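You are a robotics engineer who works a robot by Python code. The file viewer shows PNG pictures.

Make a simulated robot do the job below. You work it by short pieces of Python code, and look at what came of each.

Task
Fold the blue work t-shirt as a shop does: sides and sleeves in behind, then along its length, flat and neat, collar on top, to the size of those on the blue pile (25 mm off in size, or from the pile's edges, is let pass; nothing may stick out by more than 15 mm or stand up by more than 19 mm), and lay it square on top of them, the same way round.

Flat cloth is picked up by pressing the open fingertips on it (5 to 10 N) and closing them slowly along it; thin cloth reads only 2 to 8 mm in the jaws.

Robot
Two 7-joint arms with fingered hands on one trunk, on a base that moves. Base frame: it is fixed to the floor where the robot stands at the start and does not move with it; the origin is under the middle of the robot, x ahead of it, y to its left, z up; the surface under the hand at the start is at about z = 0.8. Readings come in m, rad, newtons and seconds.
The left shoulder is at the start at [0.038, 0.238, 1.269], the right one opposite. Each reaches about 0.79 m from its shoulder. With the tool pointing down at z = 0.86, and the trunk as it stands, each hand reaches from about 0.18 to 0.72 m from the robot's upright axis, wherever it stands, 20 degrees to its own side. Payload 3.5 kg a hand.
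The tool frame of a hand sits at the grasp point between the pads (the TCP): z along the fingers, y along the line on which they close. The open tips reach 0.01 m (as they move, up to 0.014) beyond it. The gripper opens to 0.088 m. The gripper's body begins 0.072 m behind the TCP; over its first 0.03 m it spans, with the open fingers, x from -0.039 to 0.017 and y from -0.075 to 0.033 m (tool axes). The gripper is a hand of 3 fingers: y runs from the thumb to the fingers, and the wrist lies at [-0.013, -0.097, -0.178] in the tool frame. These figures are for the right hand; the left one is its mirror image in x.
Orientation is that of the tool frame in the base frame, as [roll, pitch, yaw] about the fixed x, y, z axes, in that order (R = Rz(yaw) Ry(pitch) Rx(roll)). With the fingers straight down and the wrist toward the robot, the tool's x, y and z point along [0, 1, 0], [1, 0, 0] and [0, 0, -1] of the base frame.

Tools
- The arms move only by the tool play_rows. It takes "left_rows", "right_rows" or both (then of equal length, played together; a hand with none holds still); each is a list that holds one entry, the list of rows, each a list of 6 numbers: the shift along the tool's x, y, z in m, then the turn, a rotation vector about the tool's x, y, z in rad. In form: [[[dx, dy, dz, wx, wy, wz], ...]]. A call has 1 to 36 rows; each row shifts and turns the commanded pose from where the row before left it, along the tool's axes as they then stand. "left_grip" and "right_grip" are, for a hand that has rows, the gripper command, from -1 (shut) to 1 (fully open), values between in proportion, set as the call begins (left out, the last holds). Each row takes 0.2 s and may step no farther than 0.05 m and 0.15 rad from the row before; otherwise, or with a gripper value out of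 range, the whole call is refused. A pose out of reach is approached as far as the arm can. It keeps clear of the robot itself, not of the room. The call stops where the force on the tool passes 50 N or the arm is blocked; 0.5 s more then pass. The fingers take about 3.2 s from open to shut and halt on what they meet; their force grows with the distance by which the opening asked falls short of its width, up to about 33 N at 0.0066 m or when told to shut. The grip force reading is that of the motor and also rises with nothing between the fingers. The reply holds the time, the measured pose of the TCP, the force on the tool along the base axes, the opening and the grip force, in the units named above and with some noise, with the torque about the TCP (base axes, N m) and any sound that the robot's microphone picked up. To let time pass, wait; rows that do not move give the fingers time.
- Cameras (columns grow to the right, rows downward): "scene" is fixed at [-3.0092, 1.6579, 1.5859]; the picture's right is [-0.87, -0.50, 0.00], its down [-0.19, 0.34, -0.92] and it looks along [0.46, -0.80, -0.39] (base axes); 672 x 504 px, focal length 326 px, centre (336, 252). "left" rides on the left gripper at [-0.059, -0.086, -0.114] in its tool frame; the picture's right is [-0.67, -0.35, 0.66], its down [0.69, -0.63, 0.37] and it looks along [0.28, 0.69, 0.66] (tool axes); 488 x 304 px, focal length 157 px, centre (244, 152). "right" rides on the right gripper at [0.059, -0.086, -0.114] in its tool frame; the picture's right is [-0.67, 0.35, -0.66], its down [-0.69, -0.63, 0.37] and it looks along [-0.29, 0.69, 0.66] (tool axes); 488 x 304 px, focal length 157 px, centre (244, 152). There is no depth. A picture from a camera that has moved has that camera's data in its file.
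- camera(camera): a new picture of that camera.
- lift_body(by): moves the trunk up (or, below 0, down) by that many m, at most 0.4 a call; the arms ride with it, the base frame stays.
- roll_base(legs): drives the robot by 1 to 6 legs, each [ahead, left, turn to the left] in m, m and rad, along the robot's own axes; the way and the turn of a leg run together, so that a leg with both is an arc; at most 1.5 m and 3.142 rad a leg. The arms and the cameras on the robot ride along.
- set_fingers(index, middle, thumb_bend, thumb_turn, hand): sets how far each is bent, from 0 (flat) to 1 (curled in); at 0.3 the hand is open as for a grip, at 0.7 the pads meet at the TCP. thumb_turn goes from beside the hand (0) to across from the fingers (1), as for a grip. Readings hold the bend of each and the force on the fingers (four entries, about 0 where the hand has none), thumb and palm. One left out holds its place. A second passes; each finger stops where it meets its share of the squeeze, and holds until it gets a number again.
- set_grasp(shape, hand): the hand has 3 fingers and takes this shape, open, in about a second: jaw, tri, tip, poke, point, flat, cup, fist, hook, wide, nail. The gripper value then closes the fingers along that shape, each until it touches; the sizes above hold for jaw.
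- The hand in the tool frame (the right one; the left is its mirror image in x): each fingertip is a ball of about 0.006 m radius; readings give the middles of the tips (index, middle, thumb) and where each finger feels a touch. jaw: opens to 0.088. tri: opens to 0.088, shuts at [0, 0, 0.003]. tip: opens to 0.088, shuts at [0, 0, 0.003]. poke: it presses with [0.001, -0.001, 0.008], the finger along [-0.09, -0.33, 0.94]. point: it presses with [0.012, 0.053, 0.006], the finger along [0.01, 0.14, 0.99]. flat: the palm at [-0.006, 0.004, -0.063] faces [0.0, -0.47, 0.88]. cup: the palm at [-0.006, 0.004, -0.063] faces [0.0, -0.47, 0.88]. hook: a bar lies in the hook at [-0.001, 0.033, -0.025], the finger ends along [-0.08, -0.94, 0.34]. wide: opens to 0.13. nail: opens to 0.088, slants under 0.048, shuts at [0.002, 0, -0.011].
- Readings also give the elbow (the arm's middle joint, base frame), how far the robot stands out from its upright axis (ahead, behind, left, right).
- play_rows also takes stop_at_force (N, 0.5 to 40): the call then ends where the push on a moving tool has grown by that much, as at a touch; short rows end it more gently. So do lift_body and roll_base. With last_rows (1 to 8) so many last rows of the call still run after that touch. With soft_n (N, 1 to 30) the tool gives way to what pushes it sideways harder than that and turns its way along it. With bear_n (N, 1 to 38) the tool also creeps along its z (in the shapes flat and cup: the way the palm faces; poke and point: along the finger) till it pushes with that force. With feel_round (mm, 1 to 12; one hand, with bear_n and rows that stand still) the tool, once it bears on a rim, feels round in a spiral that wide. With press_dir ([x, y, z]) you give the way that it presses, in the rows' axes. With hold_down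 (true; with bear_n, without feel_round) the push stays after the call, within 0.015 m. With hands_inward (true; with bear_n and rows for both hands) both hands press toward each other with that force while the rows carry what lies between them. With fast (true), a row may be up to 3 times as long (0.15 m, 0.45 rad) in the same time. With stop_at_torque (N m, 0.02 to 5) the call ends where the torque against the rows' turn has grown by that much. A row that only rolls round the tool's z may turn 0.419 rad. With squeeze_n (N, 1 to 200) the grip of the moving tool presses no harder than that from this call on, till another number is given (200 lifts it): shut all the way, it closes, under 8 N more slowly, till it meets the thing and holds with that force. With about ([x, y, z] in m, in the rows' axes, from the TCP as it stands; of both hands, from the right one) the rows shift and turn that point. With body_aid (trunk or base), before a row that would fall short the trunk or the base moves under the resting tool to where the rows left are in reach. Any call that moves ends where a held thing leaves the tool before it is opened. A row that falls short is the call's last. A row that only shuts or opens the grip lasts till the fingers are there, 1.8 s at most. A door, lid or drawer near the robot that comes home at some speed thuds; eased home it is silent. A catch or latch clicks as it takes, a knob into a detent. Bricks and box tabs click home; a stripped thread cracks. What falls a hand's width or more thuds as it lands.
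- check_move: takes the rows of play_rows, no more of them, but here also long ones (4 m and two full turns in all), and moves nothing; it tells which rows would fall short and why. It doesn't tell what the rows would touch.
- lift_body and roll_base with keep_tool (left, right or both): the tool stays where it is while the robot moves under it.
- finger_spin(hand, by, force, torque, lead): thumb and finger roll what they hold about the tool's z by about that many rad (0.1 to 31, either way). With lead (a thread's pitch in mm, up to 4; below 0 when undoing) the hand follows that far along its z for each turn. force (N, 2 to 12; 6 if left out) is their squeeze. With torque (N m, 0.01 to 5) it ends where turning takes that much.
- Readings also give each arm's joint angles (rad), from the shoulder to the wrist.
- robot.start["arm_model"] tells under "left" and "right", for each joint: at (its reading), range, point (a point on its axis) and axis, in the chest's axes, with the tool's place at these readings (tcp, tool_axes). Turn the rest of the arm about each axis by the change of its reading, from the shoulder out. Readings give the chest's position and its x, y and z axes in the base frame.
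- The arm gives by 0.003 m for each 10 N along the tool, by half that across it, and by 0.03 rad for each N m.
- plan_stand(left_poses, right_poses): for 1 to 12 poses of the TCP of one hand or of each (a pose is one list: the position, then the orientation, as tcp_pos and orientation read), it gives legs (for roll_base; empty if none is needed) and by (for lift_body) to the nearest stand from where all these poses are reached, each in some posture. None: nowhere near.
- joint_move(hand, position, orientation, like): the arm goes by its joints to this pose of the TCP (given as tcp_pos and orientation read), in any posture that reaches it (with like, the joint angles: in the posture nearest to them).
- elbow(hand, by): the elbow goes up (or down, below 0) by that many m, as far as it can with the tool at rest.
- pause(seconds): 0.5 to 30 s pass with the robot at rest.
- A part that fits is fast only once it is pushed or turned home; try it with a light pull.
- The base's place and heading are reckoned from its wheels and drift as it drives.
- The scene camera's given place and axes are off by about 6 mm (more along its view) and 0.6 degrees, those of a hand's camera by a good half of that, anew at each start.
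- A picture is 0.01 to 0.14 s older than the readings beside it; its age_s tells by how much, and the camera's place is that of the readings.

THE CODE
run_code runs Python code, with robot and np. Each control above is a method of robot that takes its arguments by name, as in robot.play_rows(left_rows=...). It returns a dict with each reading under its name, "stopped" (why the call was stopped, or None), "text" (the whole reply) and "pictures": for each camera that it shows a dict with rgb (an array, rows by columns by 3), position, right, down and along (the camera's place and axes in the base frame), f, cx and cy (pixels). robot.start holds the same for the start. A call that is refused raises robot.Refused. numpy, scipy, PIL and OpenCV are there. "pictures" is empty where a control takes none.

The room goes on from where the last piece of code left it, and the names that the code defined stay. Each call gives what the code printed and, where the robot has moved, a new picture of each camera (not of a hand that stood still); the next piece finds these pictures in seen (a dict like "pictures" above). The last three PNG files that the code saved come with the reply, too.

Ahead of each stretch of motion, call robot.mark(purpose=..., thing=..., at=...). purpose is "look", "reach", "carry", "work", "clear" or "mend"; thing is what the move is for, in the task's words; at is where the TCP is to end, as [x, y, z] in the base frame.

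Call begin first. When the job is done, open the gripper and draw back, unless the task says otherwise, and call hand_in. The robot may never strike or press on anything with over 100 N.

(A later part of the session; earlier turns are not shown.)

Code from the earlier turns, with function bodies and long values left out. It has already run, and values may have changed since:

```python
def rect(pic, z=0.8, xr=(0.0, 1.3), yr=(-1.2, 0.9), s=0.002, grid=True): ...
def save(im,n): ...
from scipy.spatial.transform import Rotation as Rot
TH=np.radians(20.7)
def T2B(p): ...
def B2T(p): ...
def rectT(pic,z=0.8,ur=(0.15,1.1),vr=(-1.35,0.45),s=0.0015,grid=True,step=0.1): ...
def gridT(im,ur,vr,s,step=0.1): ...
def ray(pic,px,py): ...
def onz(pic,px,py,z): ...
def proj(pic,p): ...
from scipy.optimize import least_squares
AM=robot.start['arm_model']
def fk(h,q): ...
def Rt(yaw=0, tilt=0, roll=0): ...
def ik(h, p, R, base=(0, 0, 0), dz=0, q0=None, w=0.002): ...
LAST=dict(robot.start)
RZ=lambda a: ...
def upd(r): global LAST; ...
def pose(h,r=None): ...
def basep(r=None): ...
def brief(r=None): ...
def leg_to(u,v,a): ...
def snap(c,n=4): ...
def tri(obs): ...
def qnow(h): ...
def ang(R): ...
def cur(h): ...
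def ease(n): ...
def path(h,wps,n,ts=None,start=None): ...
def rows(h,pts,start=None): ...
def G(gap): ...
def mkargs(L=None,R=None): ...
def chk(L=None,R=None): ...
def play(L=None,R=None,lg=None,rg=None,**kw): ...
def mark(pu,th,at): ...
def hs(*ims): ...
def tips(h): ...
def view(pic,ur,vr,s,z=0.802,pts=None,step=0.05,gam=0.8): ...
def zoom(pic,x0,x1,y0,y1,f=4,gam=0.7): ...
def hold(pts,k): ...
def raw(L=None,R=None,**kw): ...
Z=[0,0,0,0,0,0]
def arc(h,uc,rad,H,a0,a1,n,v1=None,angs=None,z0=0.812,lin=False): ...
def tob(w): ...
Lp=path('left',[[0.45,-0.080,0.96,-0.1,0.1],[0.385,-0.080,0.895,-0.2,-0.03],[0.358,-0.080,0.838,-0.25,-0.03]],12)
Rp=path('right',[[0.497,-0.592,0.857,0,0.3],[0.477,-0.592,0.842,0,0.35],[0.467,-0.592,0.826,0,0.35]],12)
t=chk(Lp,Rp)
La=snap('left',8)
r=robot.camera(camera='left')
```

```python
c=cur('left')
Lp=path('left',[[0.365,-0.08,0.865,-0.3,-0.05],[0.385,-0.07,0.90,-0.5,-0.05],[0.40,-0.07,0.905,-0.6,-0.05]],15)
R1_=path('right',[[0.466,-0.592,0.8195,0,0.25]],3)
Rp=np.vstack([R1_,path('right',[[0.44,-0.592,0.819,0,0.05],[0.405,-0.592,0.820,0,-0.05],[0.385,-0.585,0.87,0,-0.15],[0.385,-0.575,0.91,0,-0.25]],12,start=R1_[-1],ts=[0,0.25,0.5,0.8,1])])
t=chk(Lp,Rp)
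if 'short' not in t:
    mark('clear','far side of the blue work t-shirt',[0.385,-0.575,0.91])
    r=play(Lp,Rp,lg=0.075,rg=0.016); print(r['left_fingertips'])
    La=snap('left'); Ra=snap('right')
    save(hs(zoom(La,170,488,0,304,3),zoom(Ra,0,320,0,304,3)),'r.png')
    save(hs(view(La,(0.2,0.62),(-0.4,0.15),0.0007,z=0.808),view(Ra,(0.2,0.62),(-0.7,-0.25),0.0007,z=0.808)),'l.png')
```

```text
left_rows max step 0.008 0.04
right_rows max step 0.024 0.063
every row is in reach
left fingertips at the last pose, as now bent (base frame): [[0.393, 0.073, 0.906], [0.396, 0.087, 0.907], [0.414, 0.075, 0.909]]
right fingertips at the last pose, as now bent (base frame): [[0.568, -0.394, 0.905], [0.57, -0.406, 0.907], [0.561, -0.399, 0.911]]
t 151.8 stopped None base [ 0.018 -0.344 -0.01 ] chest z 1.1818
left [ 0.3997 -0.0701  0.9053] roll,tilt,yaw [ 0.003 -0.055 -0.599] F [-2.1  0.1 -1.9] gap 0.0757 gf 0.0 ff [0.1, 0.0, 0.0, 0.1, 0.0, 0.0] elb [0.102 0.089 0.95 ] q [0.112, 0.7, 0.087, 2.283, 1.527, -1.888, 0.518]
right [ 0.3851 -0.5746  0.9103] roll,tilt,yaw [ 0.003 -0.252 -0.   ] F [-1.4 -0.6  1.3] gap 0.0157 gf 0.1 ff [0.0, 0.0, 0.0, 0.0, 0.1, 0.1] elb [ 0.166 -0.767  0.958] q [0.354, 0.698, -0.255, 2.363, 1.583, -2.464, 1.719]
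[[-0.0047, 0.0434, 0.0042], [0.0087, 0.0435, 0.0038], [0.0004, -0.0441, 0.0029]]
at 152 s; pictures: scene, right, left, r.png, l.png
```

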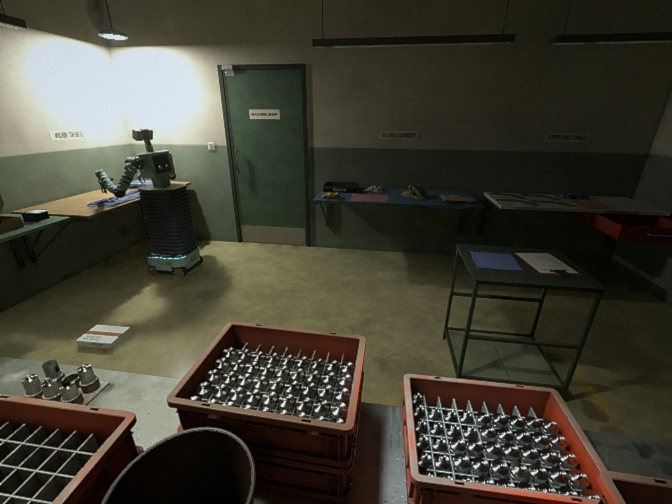

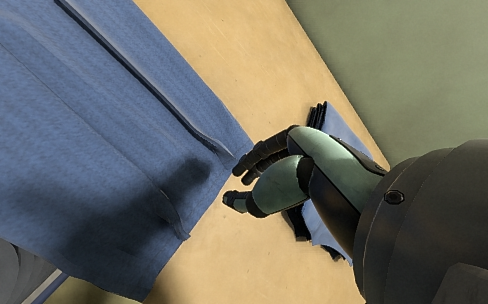

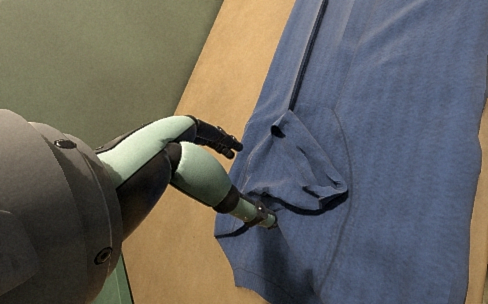

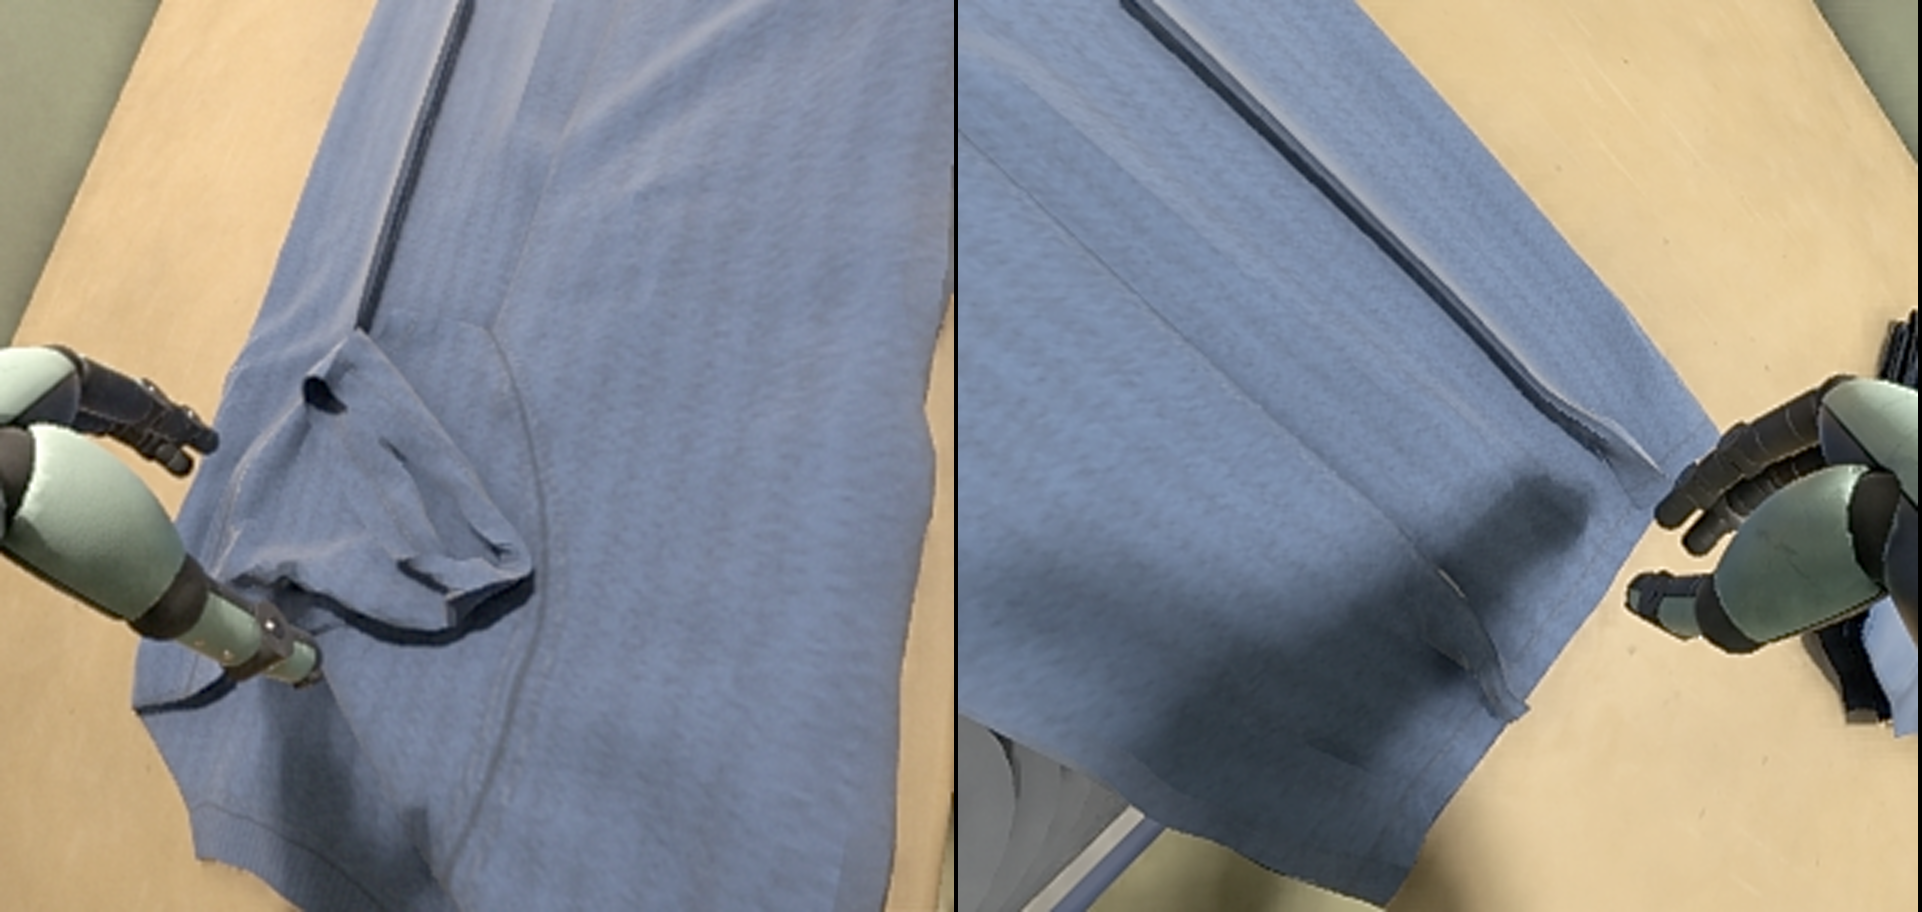

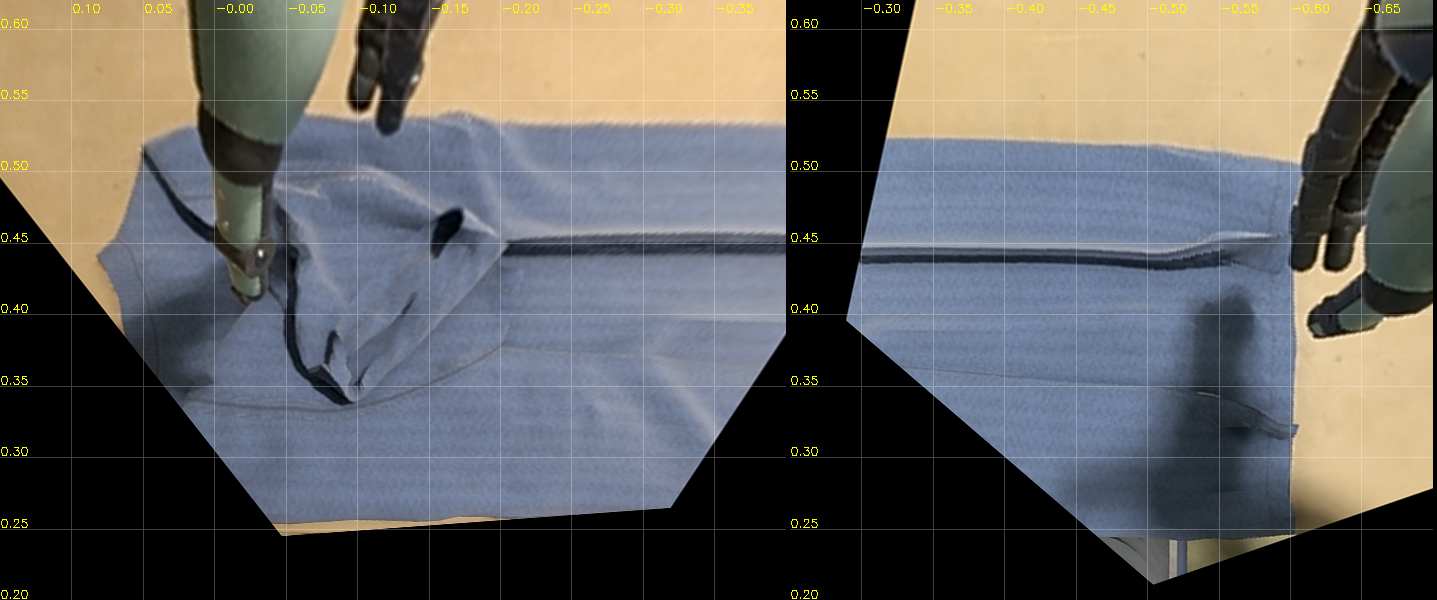

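```python
A=path('left',[[0.445,-0.097,0.87,-0.66,0],[0.456,-0.102,0.835,-0.68,0.01],[0.453,-0.103,0.8215,-0.68,0.01]],7)
B=path('left',[[0.39,-0.124,0.8215,-0.74,0.01],[0.33,-0.144,0.8215,-0.8,0.01]],10,start=A[-1])
C=path('left',[[0.325,-0.14,0.85,-0.75,-0.08],[0.37,-0.07,0.92,-0.55,-0.12],[0.39,-0.02,0.96,-0.4,-0.15]],9,start=B[-1])
Lp=np.vstack([A,B,C]); t=chk(Lp)
if 'short' not in t:
    mark('mend','turned-back far cuff of the blue work t-shirt',[0.33,-0.144,0.8215])
    r=play(Lp,lg=0.088)
    Lb=La; La=snap('left')
    save(zoom(La,200,488,0,304,4),'r.png')
    save(view(La,(0.2,0.62),(-0.45,0.15),0.0006,z=0.808),'l.png')
```

```text
left_rows max step 0.036 0.062
every row is in reach
left fingertips at the last pose, as now bent (base frame): [[0.414, 0.113, 0.95], [0.416, 0.127, 0.951], [0.328, 0.122, 0.963]]
t 157.5 stopped None base [ 0.018 -0.344 -0.01 ] chest z 1.1819
left [ 0.3899 -0.0195  0.9609] roll,tilt,yaw [-0.005 -0.147 -0.4  ] F [-0.4 -1.7 -1.1] gap 0.0806 gf 0.1 ff [0.0, 0.0, 0.0, 0.0, 0.0, 0.0] elb [0.114 0.133 1.   ] q [0.148, 0.911, 0.22, 2.302, 1.784, -2.066, 0.864]
right [ 0.3853 -0.5744  0.9104] roll,tilt,yaw [ 0.005 -0.252  0.   ] F [-0.7 -1.3  1.4] gap 0.0157 gf 0.0 ff [0.0, 0.0, 0.1, 0.0, 0.0, 0.1] elb [ 0.166 -0.766  0.958] q [0.353, 0.696, -0.255, 2.363, 1.581, -2.461, 1.716]
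at 160 s; pictures: scene, left, r.png, l.png
```

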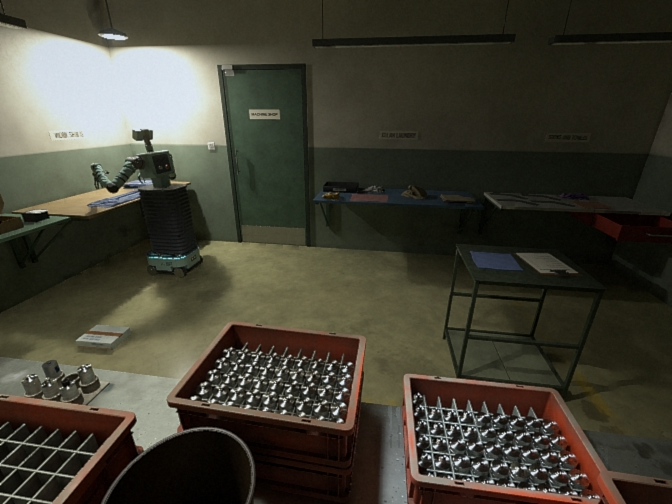

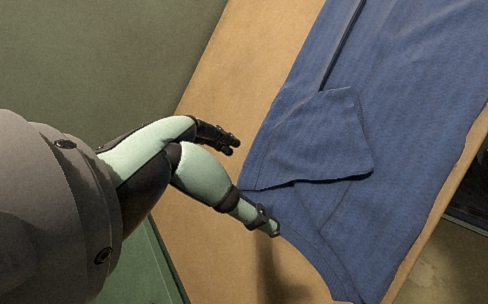

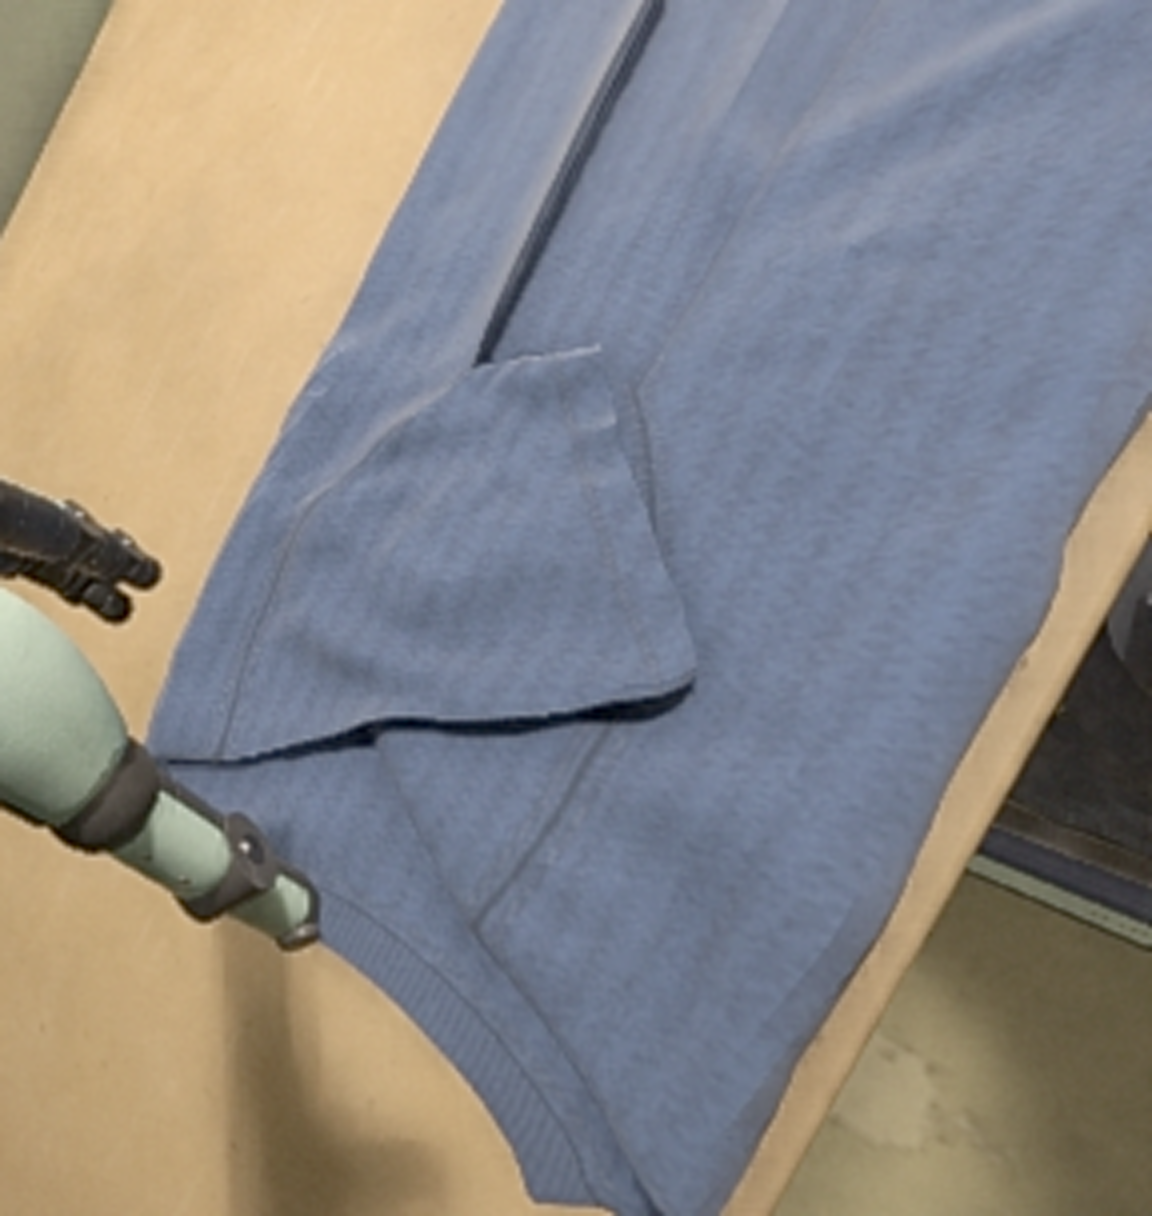

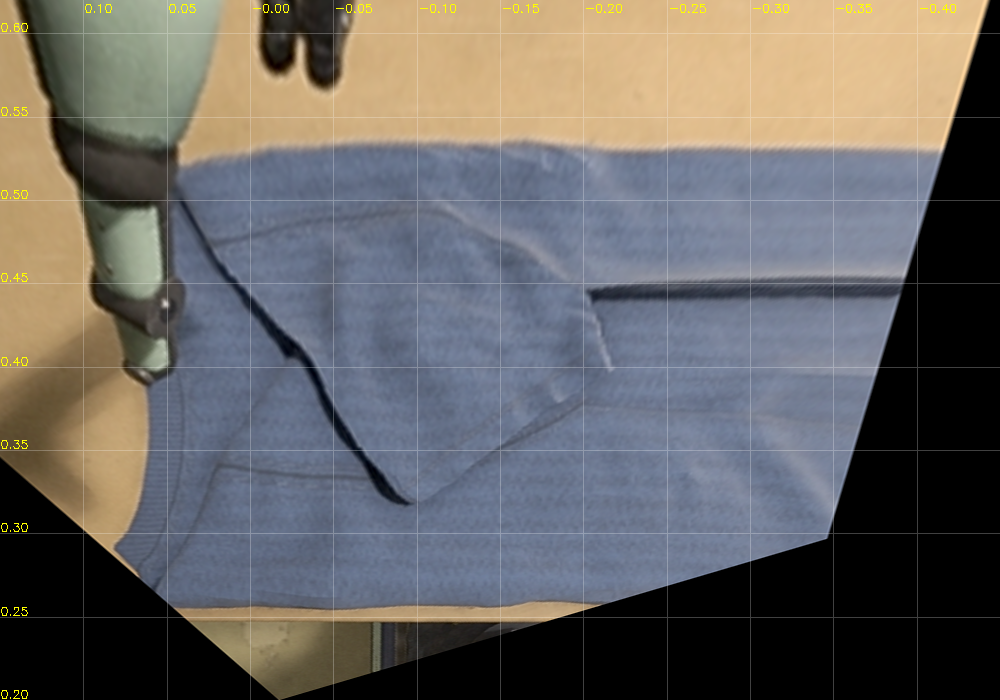

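```python
b=basep(); Rb=RZ(b[2])
CPr=Rb.T@(B2T(LAST['chest position'])-np.array([b[0],b[1],0])); CAr=Rb.T@RZ(-TH)@np.array(LAST['chest axes']).T
print(CPr.round(3))
def ik2(h,w,base,q0,wq=0.003):
    p=np.array(w[:3]); R=Rt(*(list(w[3:])+[0]*(6-len(w))))
    Rb=RZ(base[2]); C=Rb@CAr; c=np.array([base[0],base[1],0])+Rb@CPr
    pc=C.T@(p-c); Rc=C.T@R
    rg=np.array(AM[h]['range']); q0=np.clip(q0,rg[:,0]+0.031,rg[:,1]-0.031)
    def f(q):
        a,b_,_=fk(h,q); return np.r_[a-pc,0.2*Rot.from_matrix(b_@Rc.T).as_rotvec(),wq*(q-q0)]
    r=least_squares(f,q0,bounds=(rg[:,0]+0.03,rg[:,1]-0.03),max_nfev=60)
    a,b_,pts=fk(h,r.x); return r.x,np.linalg.norm(r.fun[:6]),c+pts@C.T
def seq(h,items,q=None):
    q=qnow(h) if q is None else q
    for w,base in items:
        for k in range(2): q,e,pts=ik2(h,w,base,q)
        print(h[0],np.round(w,2),base,'err %.0f'%(e*1000),'elb',pts[3].round(2),'q',q.round(2))
    return q
H=np.pi/2
B1=(0.0,-0.07,0); B2=(0.0,-0.40,0)
ql=seq('left',[([0.33,0.1,0.9,-0.8],B1),([0.277,0.04,0.81,-H],B1),([0.277,-0.12,0.96,-H],B1),([0.277,-0.27,1.09,-H],B1),([0.277,-0.27,1.09,-H],B2),([0.277,-0.42,0.96,-H],B2),([0.27,-0.57,0.83,-H],B2),([0.27,-0.63,0.83,-H],B2)])
qr=seq('right',[([0.45,-0.15,0.92,0.8],B1),([0.5,0.03,0.81,H],B1),([0.5,-0.12,0.96,H],B1),([0.5,-0.27,1.09,H],B1),([0.5,-0.27,1.09,H],B2),([0.5,-0.42,0.96,H],B2),([0.495,-0.57,0.83,H],B2),([0.495,-0.63,0.83,H],B2)])
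for B3 in [(-0.01,-0.75,0.3),(-0.02,-0.85,0.6),(-0.02,-0.9,0.8)]:
    print(B3)
    seq('left',[([0.3,-0.55,0.9,0.0],B3),([0.275,-0.575,0.82,0.8],B3),([0.275,-0.575,0.82,1.2],B3),([0.275,-0.575,0.82,H],B3),([0.275,-0.4,1.0,1.2],B3),([0.275,-0.35,1.17,1.2],B3)],ql)
    seq('right',[([0.49,-0.57,0.82,H],B3),([0.49,-0.57,0.82,2.0],B3),([0.49,-0.57,0.82,2.35],B3),([0.49,-0.4,1.0,2.0],B3),([0.49,-0.35,1.17,2.0],B3)],qr)
```

```text
[ 6.000e-03 -1.000e-03  1.182e+00]
l [ 0.33  0.1   0.9  -0.8 ] (0.0, -0.07, 0) err 0 elb [0.08 0.32 0.92] q [ 0.12  0.56 -0.18  2.47  1.39 -1.92  0.57]
l [ 0.28  0.04  0.81 -1.57] (0.0, -0.07, 0) err 0 elb [0.06 0.29 0.9 ] q [ 0.07  0.45 -0.39  2.22  1.54 -1.88 -0.24]
l [ 0.28 -0.12  0.96 -1.57] (0.0, -0.07, 0) err 0 elb [0.25 0.19 0.95] q [ 0.73  0.23 -0.73  2.25  1.65 -2.11  0.66]
l [ 0.28 -0.27  1.09 -1.57] (0.0, -0.07, 0) err 0 elb [0.31 0.04 1.08] q [ 1.31 -0.14 -0.68  1.78  1.72 -2.11  0.89]
l [ 0.28 -0.27  1.09 -1.57] (0.0, -0.4, 0) err 0 elb [0.26 0.02 1.05] q [ 0.84  0.78 -0.11  2.48  2.55 -2.19  0.78]
l [ 0.28 -0.42  0.96 -1.57] (0.0, -0.4, 0) err 0 elb [ 0.23 -0.13  0.94] q [ 0.65  0.25 -0.64  2.32  1.74 -2.22  0.66]
l [ 0.27 -0.57  0.83 -1.57] (0.0, -0.4, 0) err 0 elb [ 0.2  -0.21  0.92] q [ 0.6  -0.04 -0.99  1.74  1.07 -1.61  0.22]
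l [ 0.27 -0.63  0.83 -1.57] (0.0, -0.4, 0) err 0 elb [ 0.2  -0.27  0.94] q [ 0.68 -0.21 -1.    1.5   1.   -1.52  0.19]
r [ 0.45 -0.15  0.92  0.8 ] (0.0, -0.07, 0) err 0 elb [ 0.22 -0.4   0.94] q [ 0.59  0.41 -0.39  2.04  1.29 -1.91  0.66]
r [0.5  0.03 0.81 1.57] (0.0, -0.07, 0) err 0 elb [ 0.28 -0.24  0.99] q [ 0.95 -0.05 -0.47  0.94  1.33 -1.49 -0.53]
r [ 0.5  -0.12  0.96  1.57] (0.0, -0.07, 0) err 0 elb [ 0.31 -0.39  1.03] q [ 0.97  0.47 -0.49  1.53  1.91 -1.86 -0.1 ]
r [ 0.5  -0.27  1.09  1.57] (0.0, -0.07, 0) err 0 elb [ 0.3  -0.49  1.13] q [ 1.1   0.91 -0.39  1.54  2.47 -2.09 -0.06]
r [ 0.5  -0.27  1.09  1.57] (0.0, -0.4, 0) err 0 elb [ 0.36 -0.58  1.16] q [ 1.52  0.18 -0.67  1.13  1.93 -1.74  0.07]
r [ 0.5  -0.42  0.96  1.57] (0.0, -0.4, 0) err 0 elb [ 0.32 -0.71  1.05] q [ 1.05  0.47 -0.61  1.5   1.89 -1.73 -0.12]
r [ 0.5  -0.57  0.83  1.57] (0.0, -0.4, 0) err 0 elb [ 0.24 -0.78  0.99] q [ 0.7   0.62 -0.46  1.41  1.88 -1.68 -0.6 ]
r [ 0.5  -0.63  0.83  1.57] (0.0, -0.4, 0) err 0 elb [ 0.23 -0.8   1.  ] q [ 0.66  0.71 -0.39  1.37  1.98 -1.74 -0.69]
(-0.01, -0.75, 0.3)
l [ 0.3  -0.55  0.9   0.  ] (-0.01, -0.75, 0.3) err 0 elb [-0.01 -0.58  0.89] q [ 0.05 -0.24 -0.31  2.41  0.56 -2.19  0.6 ]
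l [ 0.28 -0.57  0.82  0.8 ] (-0.01, -0.75, 0.3) err 0 elb [-0.07 -0.6   0.89] q [-0.15 -0.19 -0.66  2.16 -0.19 -1.97  1.43]
l [ 0.28 -0.57  0.82  1.2 ] (-0.01, -0.75, 0.3) err 0 elb [-0.04 -0.64  0.91] q [-0.15 -0.37 -0.63  2.03 -0.37 -2.11  1.78]
l [ 0.28 -0.57  0.82  1.57] (-0.01, -0.75, 0.3) err 0 elb [-0.01 -0.63  0.9 ] q [ 0.01 -0.37 -0.59  1.9  -0.03 -2.61  2.47]
l [ 0.28 -0.4   1.    1.2 ] (-0.01, -0.75, 0.3) err 0 elb [ 0.12 -0.58  0.93] q [ 0.53 -0.36  0.08  2.43  0.2  -2.83  1.42]
l [ 0.28 -0.35  1.17  1.2 ] (-0.01, -0.75, 0.3) err 0 elb [ 0.26 -0.57  1.1 ] q [ 1.39 -0.32  0.63  2.27 -0.21 -2.83  0.84]
r [ 0.49 -0.57  0.82  1.57] (-0.01, -0.75, 0.3) err 0 elb [ 0.34 -0.9   0.98] q [ 0.89  0.21 -0.6   1.19  1.35 -1.37 -0.23]
r [ 0.49 -0.57  0.82  2.  ] (-0.01, -0.75, 0.3) err 0 elb [ 0.35 -0.86  1.01] q [ 1.02  0.13 -0.52  0.88  1.63 -1.59 -0.71]
r [ 0.49 -0.57  0.82  2.35] (-0.01, -0.75, 0.3) err 0 elb [ 0.35 -0.81  1.07] q [ 1.23  0.01 -0.45  0.42  1.75 -1.76 -1.14]
r [ 0.49 -0.4   1.    2.  ] (-0.01, -0.75, 0.3) err 30 elb [ 0.32 -0.73  1.19] q [ 1.71 -0.15 -0.63  0.19  1.89 -1.41 -0.76]
r [ 0.49 -0.35  1.17  2.  ] (-0.01, -0.75, 0.3) err 67 elb [ 0.31 -0.72  1.27] q [ 2.   -0.09 -0.76  0.19  2.14 -1.44 -0.58]
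(-0.02, -0.85, 0.6)
l [ 0.3  -0.55  0.9   0.  ] (-0.02, -0.85, 0.6) err 0 elb [-0.02 -0.54  0.9 ] q [ 0.43  0.13 -0.33  2.1   1.   -2.06  0.72]
l [ 0.28 -0.57  0.82  0.8 ] (-0.02, -0.85, 0.6) err 0 elb [-0.06 -0.61  0.88] q [ 0.21 -0.   -0.6   2.01  0.24 -2.    1.41]
l [ 0.28 -0.57  0.82  1.2 ] (-0.02, -0.85, 0.6) err 0 elb [-0.04 -0.67  0.89] q [ 0.18 -0.21 -0.55  1.89 -0.01 -2.14  1.7 ]
l [ 0.28 -0.57  0.82  1.57] (-0.02, -0.85, 0.6) err 0 elb [-0.01 -0.7   0.91] q [ 0.21 -0.37 -0.47  1.74 -0.14 -2.29  2.04]
l [ 0.28 -0.4   1.    1.2 ] (-0.02, -0.85, 0.6) err 0 elb [ 0.08 -0.59  0.95] q [ 0.74 -0.19  0.12  2.01  0.41 -2.61  1.38]
l [ 0.28 -0.35  1.17  1.2 ] (-0.02, -0.85, 0.6) err 0 elb [ 0.18 -0.57  1.1 ] q [ 1.36 -0.19  0.57  1.81  0.29 -2.83  1.17]
r [ 0.49 -0.57  0.82  1.57] (-0.02, -0.85, 0.6) err 0 elb [ 0.37 -0.92  0.99] q [ 0.85  0.32 -0.51  1.18  1.26 -1.3  -0.09]
r [ 0.49 -0.57  0.82  2.  ] (-0.02, -0.85, 0.6) err 0 elb [ 0.38 -0.89  1.01] q [ 0.97  0.25 -0.42  0.9   1.56 -1.5  -0.62]
r [ 0.49 -0.57  0.82  2.35] (-0.02, -0.85, 0.6) err 0 elb [ 0.38 -0.84  1.06] q [ 1.18  0.16 -0.35  0.46  1.69 -1.68 -1.06]
r [ 0.49 -0.4   1.    2.  ] (-0.02, -0.85, 0.6) err 40 elb [ 0.34 -0.76  1.19] q [ 1.65  0.04 -0.63  0.19  1.81 -1.3  -0.7 ]
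r [ 0.49 -0.35  1.17  2.  ] (-0.02, -0.85, 0.6) err 79 elb [ 0.33 -0.76  1.26] q [ 1.92  0.09 -0.81  0.19  2.04 -1.33 -0.54]
(-0.02, -0.9, 0.8)
l [ 0.3  -0.55  0.9   0.  ] (-0.02, -0.9, 0.8) err 0 elb [-0.05 -0.55  0.94] q [ 0.66  0.22 -0.46  1.84  1.1  -1.83  0.6 ]
l [ 0.28 -0.57  0.82  0.8 ] (-0.02, -0.9, 0.8) err 0 elb [-0.07 -0.64  0.9 ] q [ 0.4   0.02 -0.63  1.83  0.35 -1.89  1.31]
l [ 0.28 -0.57  0.82  1.2 ] (-0.02, -0.9, 0.8) err 0 elb [-0.04 -0.69  0.9 ] q [ 0.37 -0.18 -0.57  1.72  0.11 -2.05  1.62]
l [ 0.28 -0.57  0.82  1.57] (-0.02, -0.9, 0.8) err 0 elb [-0.01 -0.73  0.92] q [ 0.38 -0.36 -0.46  1.56 -0.08 -2.17  1.93]
l [ 0.28 -0.4   1.    1.2 ] (-0.02, -0.9, 0.8) err 0 elb [ 0.05 -0.59  0.98] q [ 0.88 -0.12  0.02  1.7   0.47 -2.39  1.34]
l [ 0.28 -0.35  1.17  1.2 ] (-0.02, -0.9, 0.8) err 0 elb [ 0.11 -0.55  1.11] q [ 1.4  -0.07  0.37  1.45  0.55 -2.67  1.31]
r [ 0.49 -0.57  0.82  1.57] (-0.02, -0.9, 0.8) err 0 elb [ 0.4  -0.93  0.98] q [ 0.77  0.42 -0.41  1.25  1.21 -1.3   0.01]
r [ 0.49 -0.57  0.82  2.  ] (-0.02, -0.9, 0.8) err 0 elb [ 0.4 -0.9  1. ] q [ 0.88  0.38 -0.34  1.    1.53 -1.48 -0.53]
r [ 0.49 -0.57  0.82  2.35] (-0.02, -0.9, 0.8) err 0 elb [ 0.4  -0.86  1.03] q [ 1.04  0.32 -0.29  0.67  1.69 -1.69 -0.91]
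r [ 0.49 -0.4   1.    2.  ] (-0.02, -0.9, 0.8) err 34 elb [ 0.36 -0.76  1.19] q [ 1.61  0.18 -0.6   0.19  1.78 -1.3  -0.66]
r [ 0.49 -0.35  1.17  2.  ] (-0.02, -0.9, 0.8) err 75 elb [ 0.34 -0.76  1.26] q [ 1.87  0.24 -0.84  0.19  2.03 -1.32 -0.5 ]
at 160 s; pictures: none, as the robot has not moved
```

```python
mark('reach','shoulders of the blue work t-shirt',[0.277,0.04,0.812])
upd(robot.roll_base(legs=[leg_to(0.002,-0.075,0.0)])); brief()
Lp=path('left',[[0.32,0.12,0.90,-1.1,-0.08],[0.281,0.047,0.85,-1.52,0],[0.279,0.041,0.832,-H,0]],16)
Rp=path('right',[[0.44,-0.13,0.90,0.85,-0.1],[0.495,0.015,0.855,1.5,0],[0.499,0.028,0.832,H,0]],16)
t=chk(Lp,Rp)
if 'short' not in t:
    r=play(Lp,Rp,lg=0.034,rg=0.034); print(tips('left').round(4),tips('right').round(4))
    La=snap('left'); Ra=snap('right')
    save(hs(view(La,(0.2,0.42),(-0.1,0.13),0.0004,z=0.804,pts=tips('left'),step=0.025),view(Ra,(0.38,0.6),(-0.08,0.15),0.0004,z=0.804,pts=tips('right'),step=0.025)),'l.png')
```

```text
t 163.2 stopped None base [ 0.004 -0.085 -0.002] chest z 1.1819
left [0.3741 0.2443 0.9604] roll,tilt,yaw [-0.005 -0.145 -0.395] F [-0.5  0.4  1.3] gap 0.0806 gf 0.0 ff [0.1, 0.0, 0.1, 0.0, 0.2, 0.1] elb [0.097 0.394 1.   ] q [0.148, 0.911, 0.218, 2.3, 1.782, -2.066, 0.862]
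right [ 0.3724 -0.3108  0.9106] roll,tilt,yaw [ 0.003 -0.252  0.005] F [1.  0.5 1.1] gap 0.0157 gf 0.2 ff [0.1, 0.0, 0.1, 0.1, 0.0, 0.0] elb [ 0.154 -0.505  0.958] q [0.353, 0.696, -0.255, 2.363, 1.581, -2.461, 1.716]
left_rows max step 0.023 0.103
right_rows max step 0.034 0.139
every row is in reach
left fingertips at the last pose, as now bent (base frame): [[0.26, 0.088, 0.829], [0.273, 0.093, 0.828], [0.229, 0.183, 0.83]]
right fingertips at the last pose, as now bent (base frame): [[0.448, 0.213, 0.829], [0.461, 0.218, 0.829], [0.462, 0.187, 0.829]]
t 167.7 stopped None base [ 0.004 -0.085 -0.002] chest z 1.1819
left [0.2789 0.0403 0.8316] roll,tilt,yaw [-0.003 -0.006 -1.567] F [ 0.5  0.5 -0.6] gap 0.0325 gf 0.0 ff [0.1, 0.1, 0.0, 0.0, 0.0, 0.0] elb [0.061 0.27  0.899] q [0.047, 0.419, -0.295, 2.297, 1.648, -2.047, -0.145]
right [0.4988 0.0281 0.832 ] roll,tilt,yaw [0.002 0.    1.574] F [-0.4  0.6  2.1] gap 0.0328 gf 0.0 ff [0.0, 0.0, 0.0, 0.0, 0.1, 0.0] elb [ 0.307 -0.273  1.012] q [1.04, 0.054, -0.723, 1.016, 1.508, -1.388, -0.405]
[[0.2738 0.0176 0.8287]
 [0.2876 0.0183 0.8273]
 [0.2783 0.064  0.8291]] [[0.4936 0.0513 0.8288]
 [0.5077 0.0506 0.8292]
 [0.499  0.0039 0.8293]]
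at 168 s; pictures: scene, right, left, l.png
```

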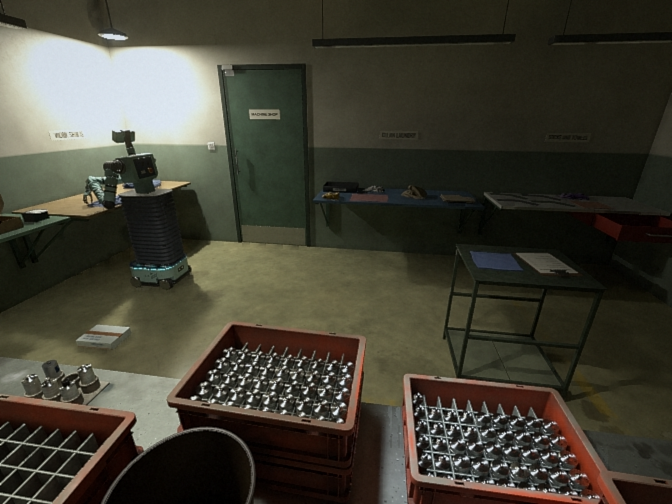

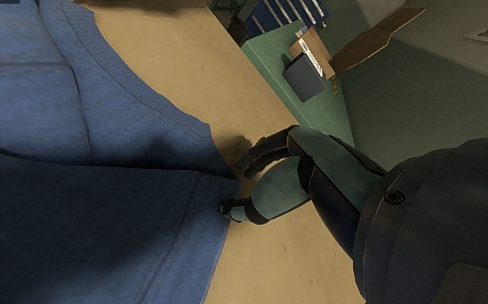

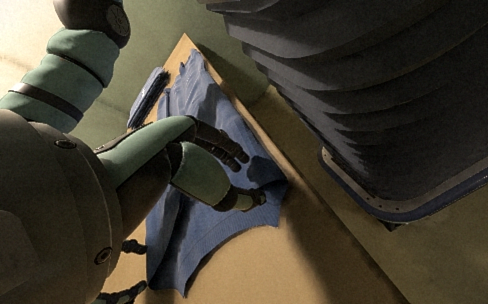

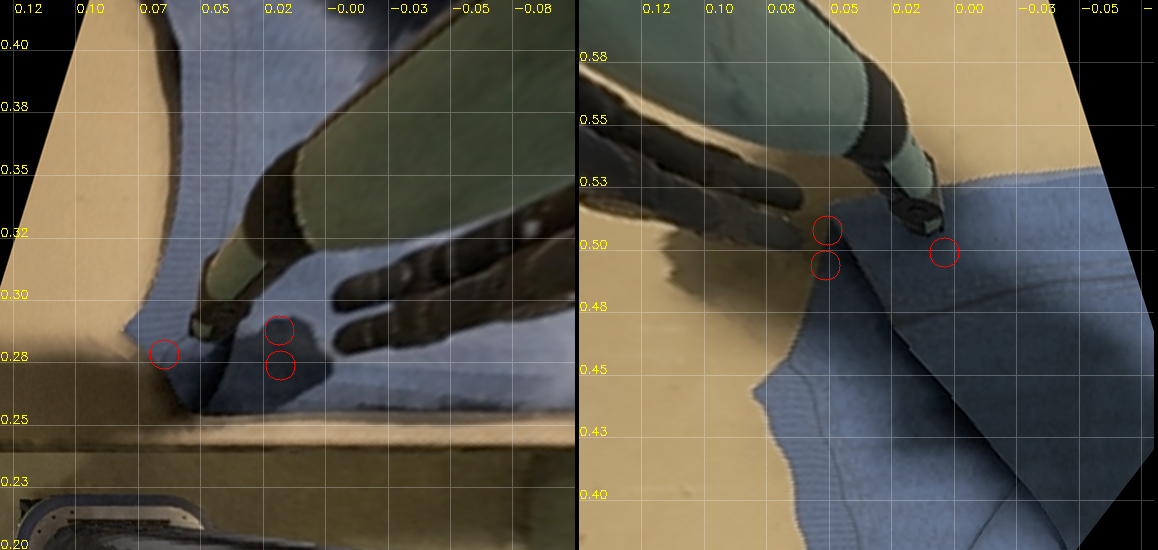

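```python
Lp=path('left',[[0.274,0.036,0.8145,-H,0]],4); Rp=path('right',[[0.503,0.025,0.8145,H,0]],4)
r=play(Lp,Rp)
rw=[[0,0,0.0008,0,0,0]]*2+[Z]*4
r=raw(rw,rw,bear_n=6.5); print(tips('left').round(4),tips('right').round(4))
fl,fr=r['left_wrist_force'][2],r['right_wrist_force'][2]
if fl>4 and fr>4:
    r=raw([[0,0.0023,0,0,0,0]]*6+[Z]*3,[[0,-0.0023,0,0,0,0]]*6+[Z]*3,left_grip=-1,right_grip=-1,bear_n=6.5,squeeze_n=15)
    print(r['left_fingertips'],r['right_fingertips'])
save(hs(zoom(snap('left'),170,320,110,280,5,0.55),zoom(snap('right'),160,310,100,270,5,0.55)),'r.png')
```

```text
t 168.7 stopped None base [ 0.004 -0.085 -0.002] chest z 1.1818
left [0.2742 0.0364 0.8149] roll,tilt,yaw [-0.002  0.006 -1.576] F [ 0.7  0.5 -0.3] gap 0.0325 gf 0.1 ff [0.1, 0.0, 0.1, 0.0, 0.0, 0.0] elb [0.045 0.256 0.893] q [-0.002, 0.367, -0.291, 2.264, 1.597, -2.035, -0.232]
right [0.5035 0.0244 0.8151] roll,tilt,yaw [0.002 0.    1.572] F [-1.4 -0.3  3. ] gap 0.0328 gf 0.0 ff [0.1, 0.0, 0.1, 0.0, 0.0, 0.0] elb [ 0.305 -0.269  1.01 ] q [1.035, 0.038, -0.716, 0.948, 1.503, -1.349, -0.478]
t 170.4 stopped None base [ 0.004 -0.085 -0.002] chest z 1.1818
left [0.2737 0.0355 0.8128] roll,tilt,yaw [ 0.     0.013 -1.574] F [1.9 2.  7.7] gap 0.0336 gf 0.1 ff [0.0, 0.0, 0.1, 0.1, 0.1, 0.0] elb [0.044 0.254 0.893] q [-0.007, 0.361, -0.29, 2.257, 1.59, -2.023, -0.25]
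right [0.5032 0.0244 0.8129] roll,tilt,yaw [ 0.    -0.002  1.572] F [1.1 0.4 7. ] gap 0.0342 gf 0.0 ff [0.1, 0.1, 0.0, 0.0, 0.1, 0.1] elb [ 0.305 -0.268  1.01 ] q [1.035, 0.035, -0.716, 0.937, 1.499, -1.344, -0.487]
[[0.2689 0.0132 0.8097]
 [0.2825 0.0121 0.8092]
 [0.2733 0.0592 0.8099]] [[4.981e-01 4.760e-02 8.097e-01]
 [5.121e-01 4.690e-02 8.101e-01]
 [5.033e-01 4.000e-04 8.105e-01]]
t 172.7 stopped None base [ 0.004 -0.085 -0.002] chest z 1.1818
left [0.2741 0.0211 0.8131] roll,tilt,yaw [ 0.002  0.009 -1.576] F [-1.5  0.7  8.4] gap 0.0 gf 15.0 ff [0.0, 0.0, 0.0, 0.0, 0.1, 0.0] elb [0.049 0.246 0.89 ] q [0.012, 0.34, -0.33, 2.251, 1.55, -2.019, -0.225]
right [0.5028 0.0104 0.8131] roll,tilt,yaw [0.    0.    1.572] F [-0.5  1.7  6.7] gap 0.0 gf 15.4 ff [0.0, 0.1, 0.0, 0.1, 0.1, 0.1] elb [ 0.303 -0.28   1.005] q [1.009, 0.072, -0.712, 0.988, 1.511, -1.365, -0.478]
[[-0.0061, 0.0066, 0.0029], [0.0094, 0.0053, 0.0042], [0.0004, -0.0049, 0.0041]] [[0.0039, 0.001, 0.0027], [-0.0092, 0.0032, 0.0028], [-0.0001, -0.0101, 0.0021]]
at 173 s; pictures: scene, right, left, r.png
```

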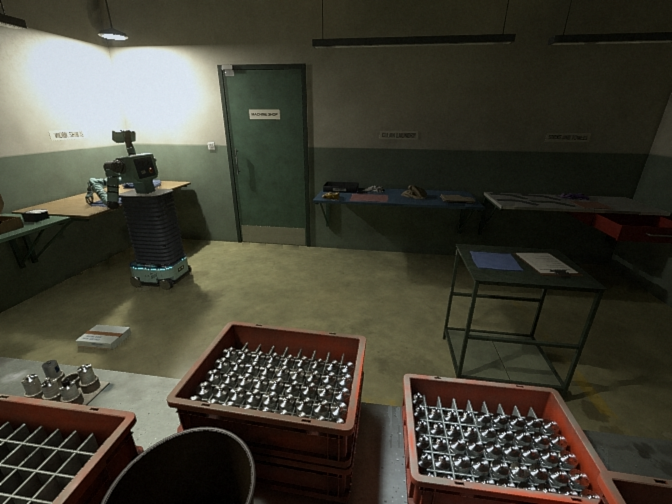

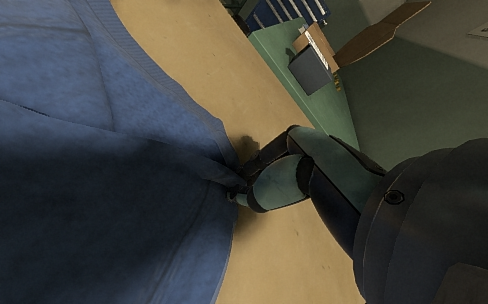

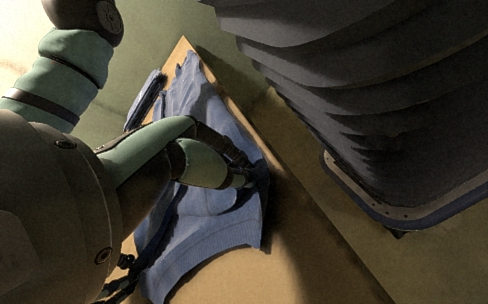

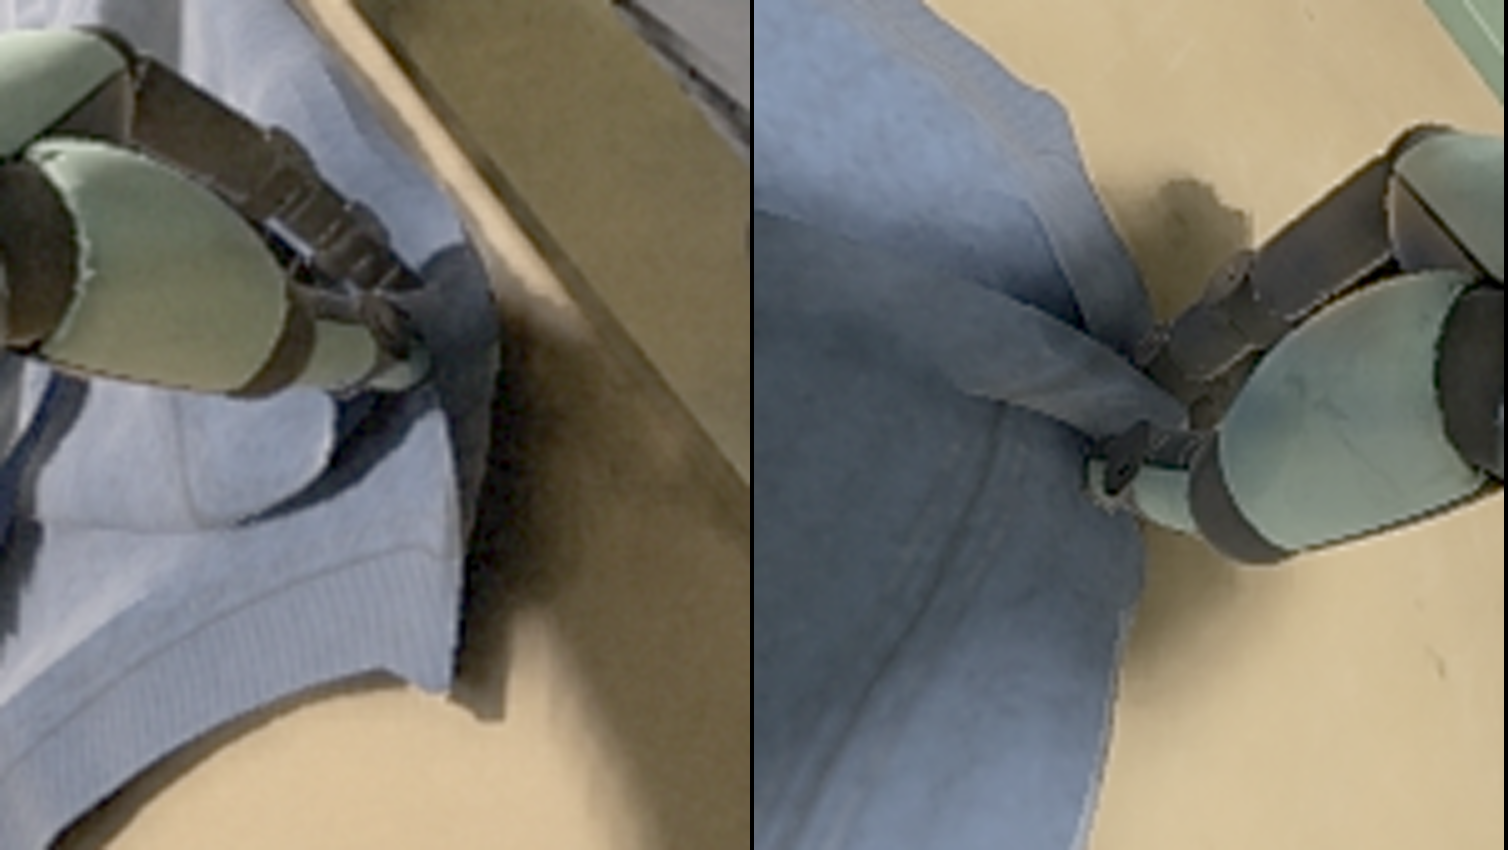

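```python
Lp=path('left',[[0.274,0.0,0.84,-H,0],[0.274,-0.10,0.93,-H,0]],9)
Rp=path('right',[[0.503,-0.009,0.84,H,0],[0.503,-0.107,0.93,H,0]],9)
L2_=path('left',[[0.274,-0.24,1.06,-H,0],[0.274,-0.272,1.075,-H,0]],12,start=Lp[-1]); R2_=path('right',[[0.503,-0.243,1.06,H,0],[0.503,-0.272,1.075,H,0]],12,start=Rp[-1])
t=chk(np.vstack([Lp,L2_]),np.vstack([Rp,R2_]))
if 'short' not in t:
    mark('work','collar half of the blue work t-shirt, folded over to the hem',[0.27,-0.57,0.83])
    r=play(Lp,Rp); print(r['left_fingertips'],r['right_fingertips'])
    save(hs(zoom(snap('left'),100,400,0,304,3,0.55),zoom(snap('right'),0,320,0,304,3,0.55)),'r.png')
```

```text
left_rows max step 0.026 0.005
right_rows max step 0.025 0.001
every row is in reach
left fingertips at the last pose, as now bent (base frame): [[0.35, -0.166, 1.067], [0.363, -0.159, 1.066], [0.351, -0.153, 1.066]]
right fingertips at the last pose, as now bent (base frame): [[0.561, -0.078, 1.07], [0.573, -0.072, 1.07], [0.57, -0.087, 1.07]]
t 175.6 stopped None base [ 0.004 -0.085 -0.002] chest z 1.182
left [ 0.2752 -0.0994  0.9257] roll,tilt,yaw [-0.002 -0.002 -1.569] F [-2.5  1.4 -0.5] gap 0.0 gf 15.4 ff [0.0, 0.1, 0.1, 0.0, 0.0, 0.1] elb [0.193 0.189 0.912] q [0.496, 0.22, -0.646, 2.325, 1.632, -2.22, 0.536]
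right [ 0.5028 -0.1077  0.928 ] roll,tilt,yaw [-0.002  0.002  1.564] F [-0.7  0.7  2.6] gap 0.0 gf 14.3 ff [0.1, 0.1, 0.0, 0.1, 0.0, 0.1] elb [ 0.313 -0.396  1.03 ] q [0.988, 0.459, -0.62, 1.499, 1.827, -1.684, -0.168]
[[-0.0042, 0.0086, 0.0034], [0.0101, 0.0026, 0.0039], [-0.0005, -0.0032, 0.0037]] [[0.0039, 0.001, 0.0027], [-0.0092, 0.0032, 0.0028], [-0.0001, -0.0101, 0.0021]]
at 176 s; pictures: scene, right, left, r.png
```

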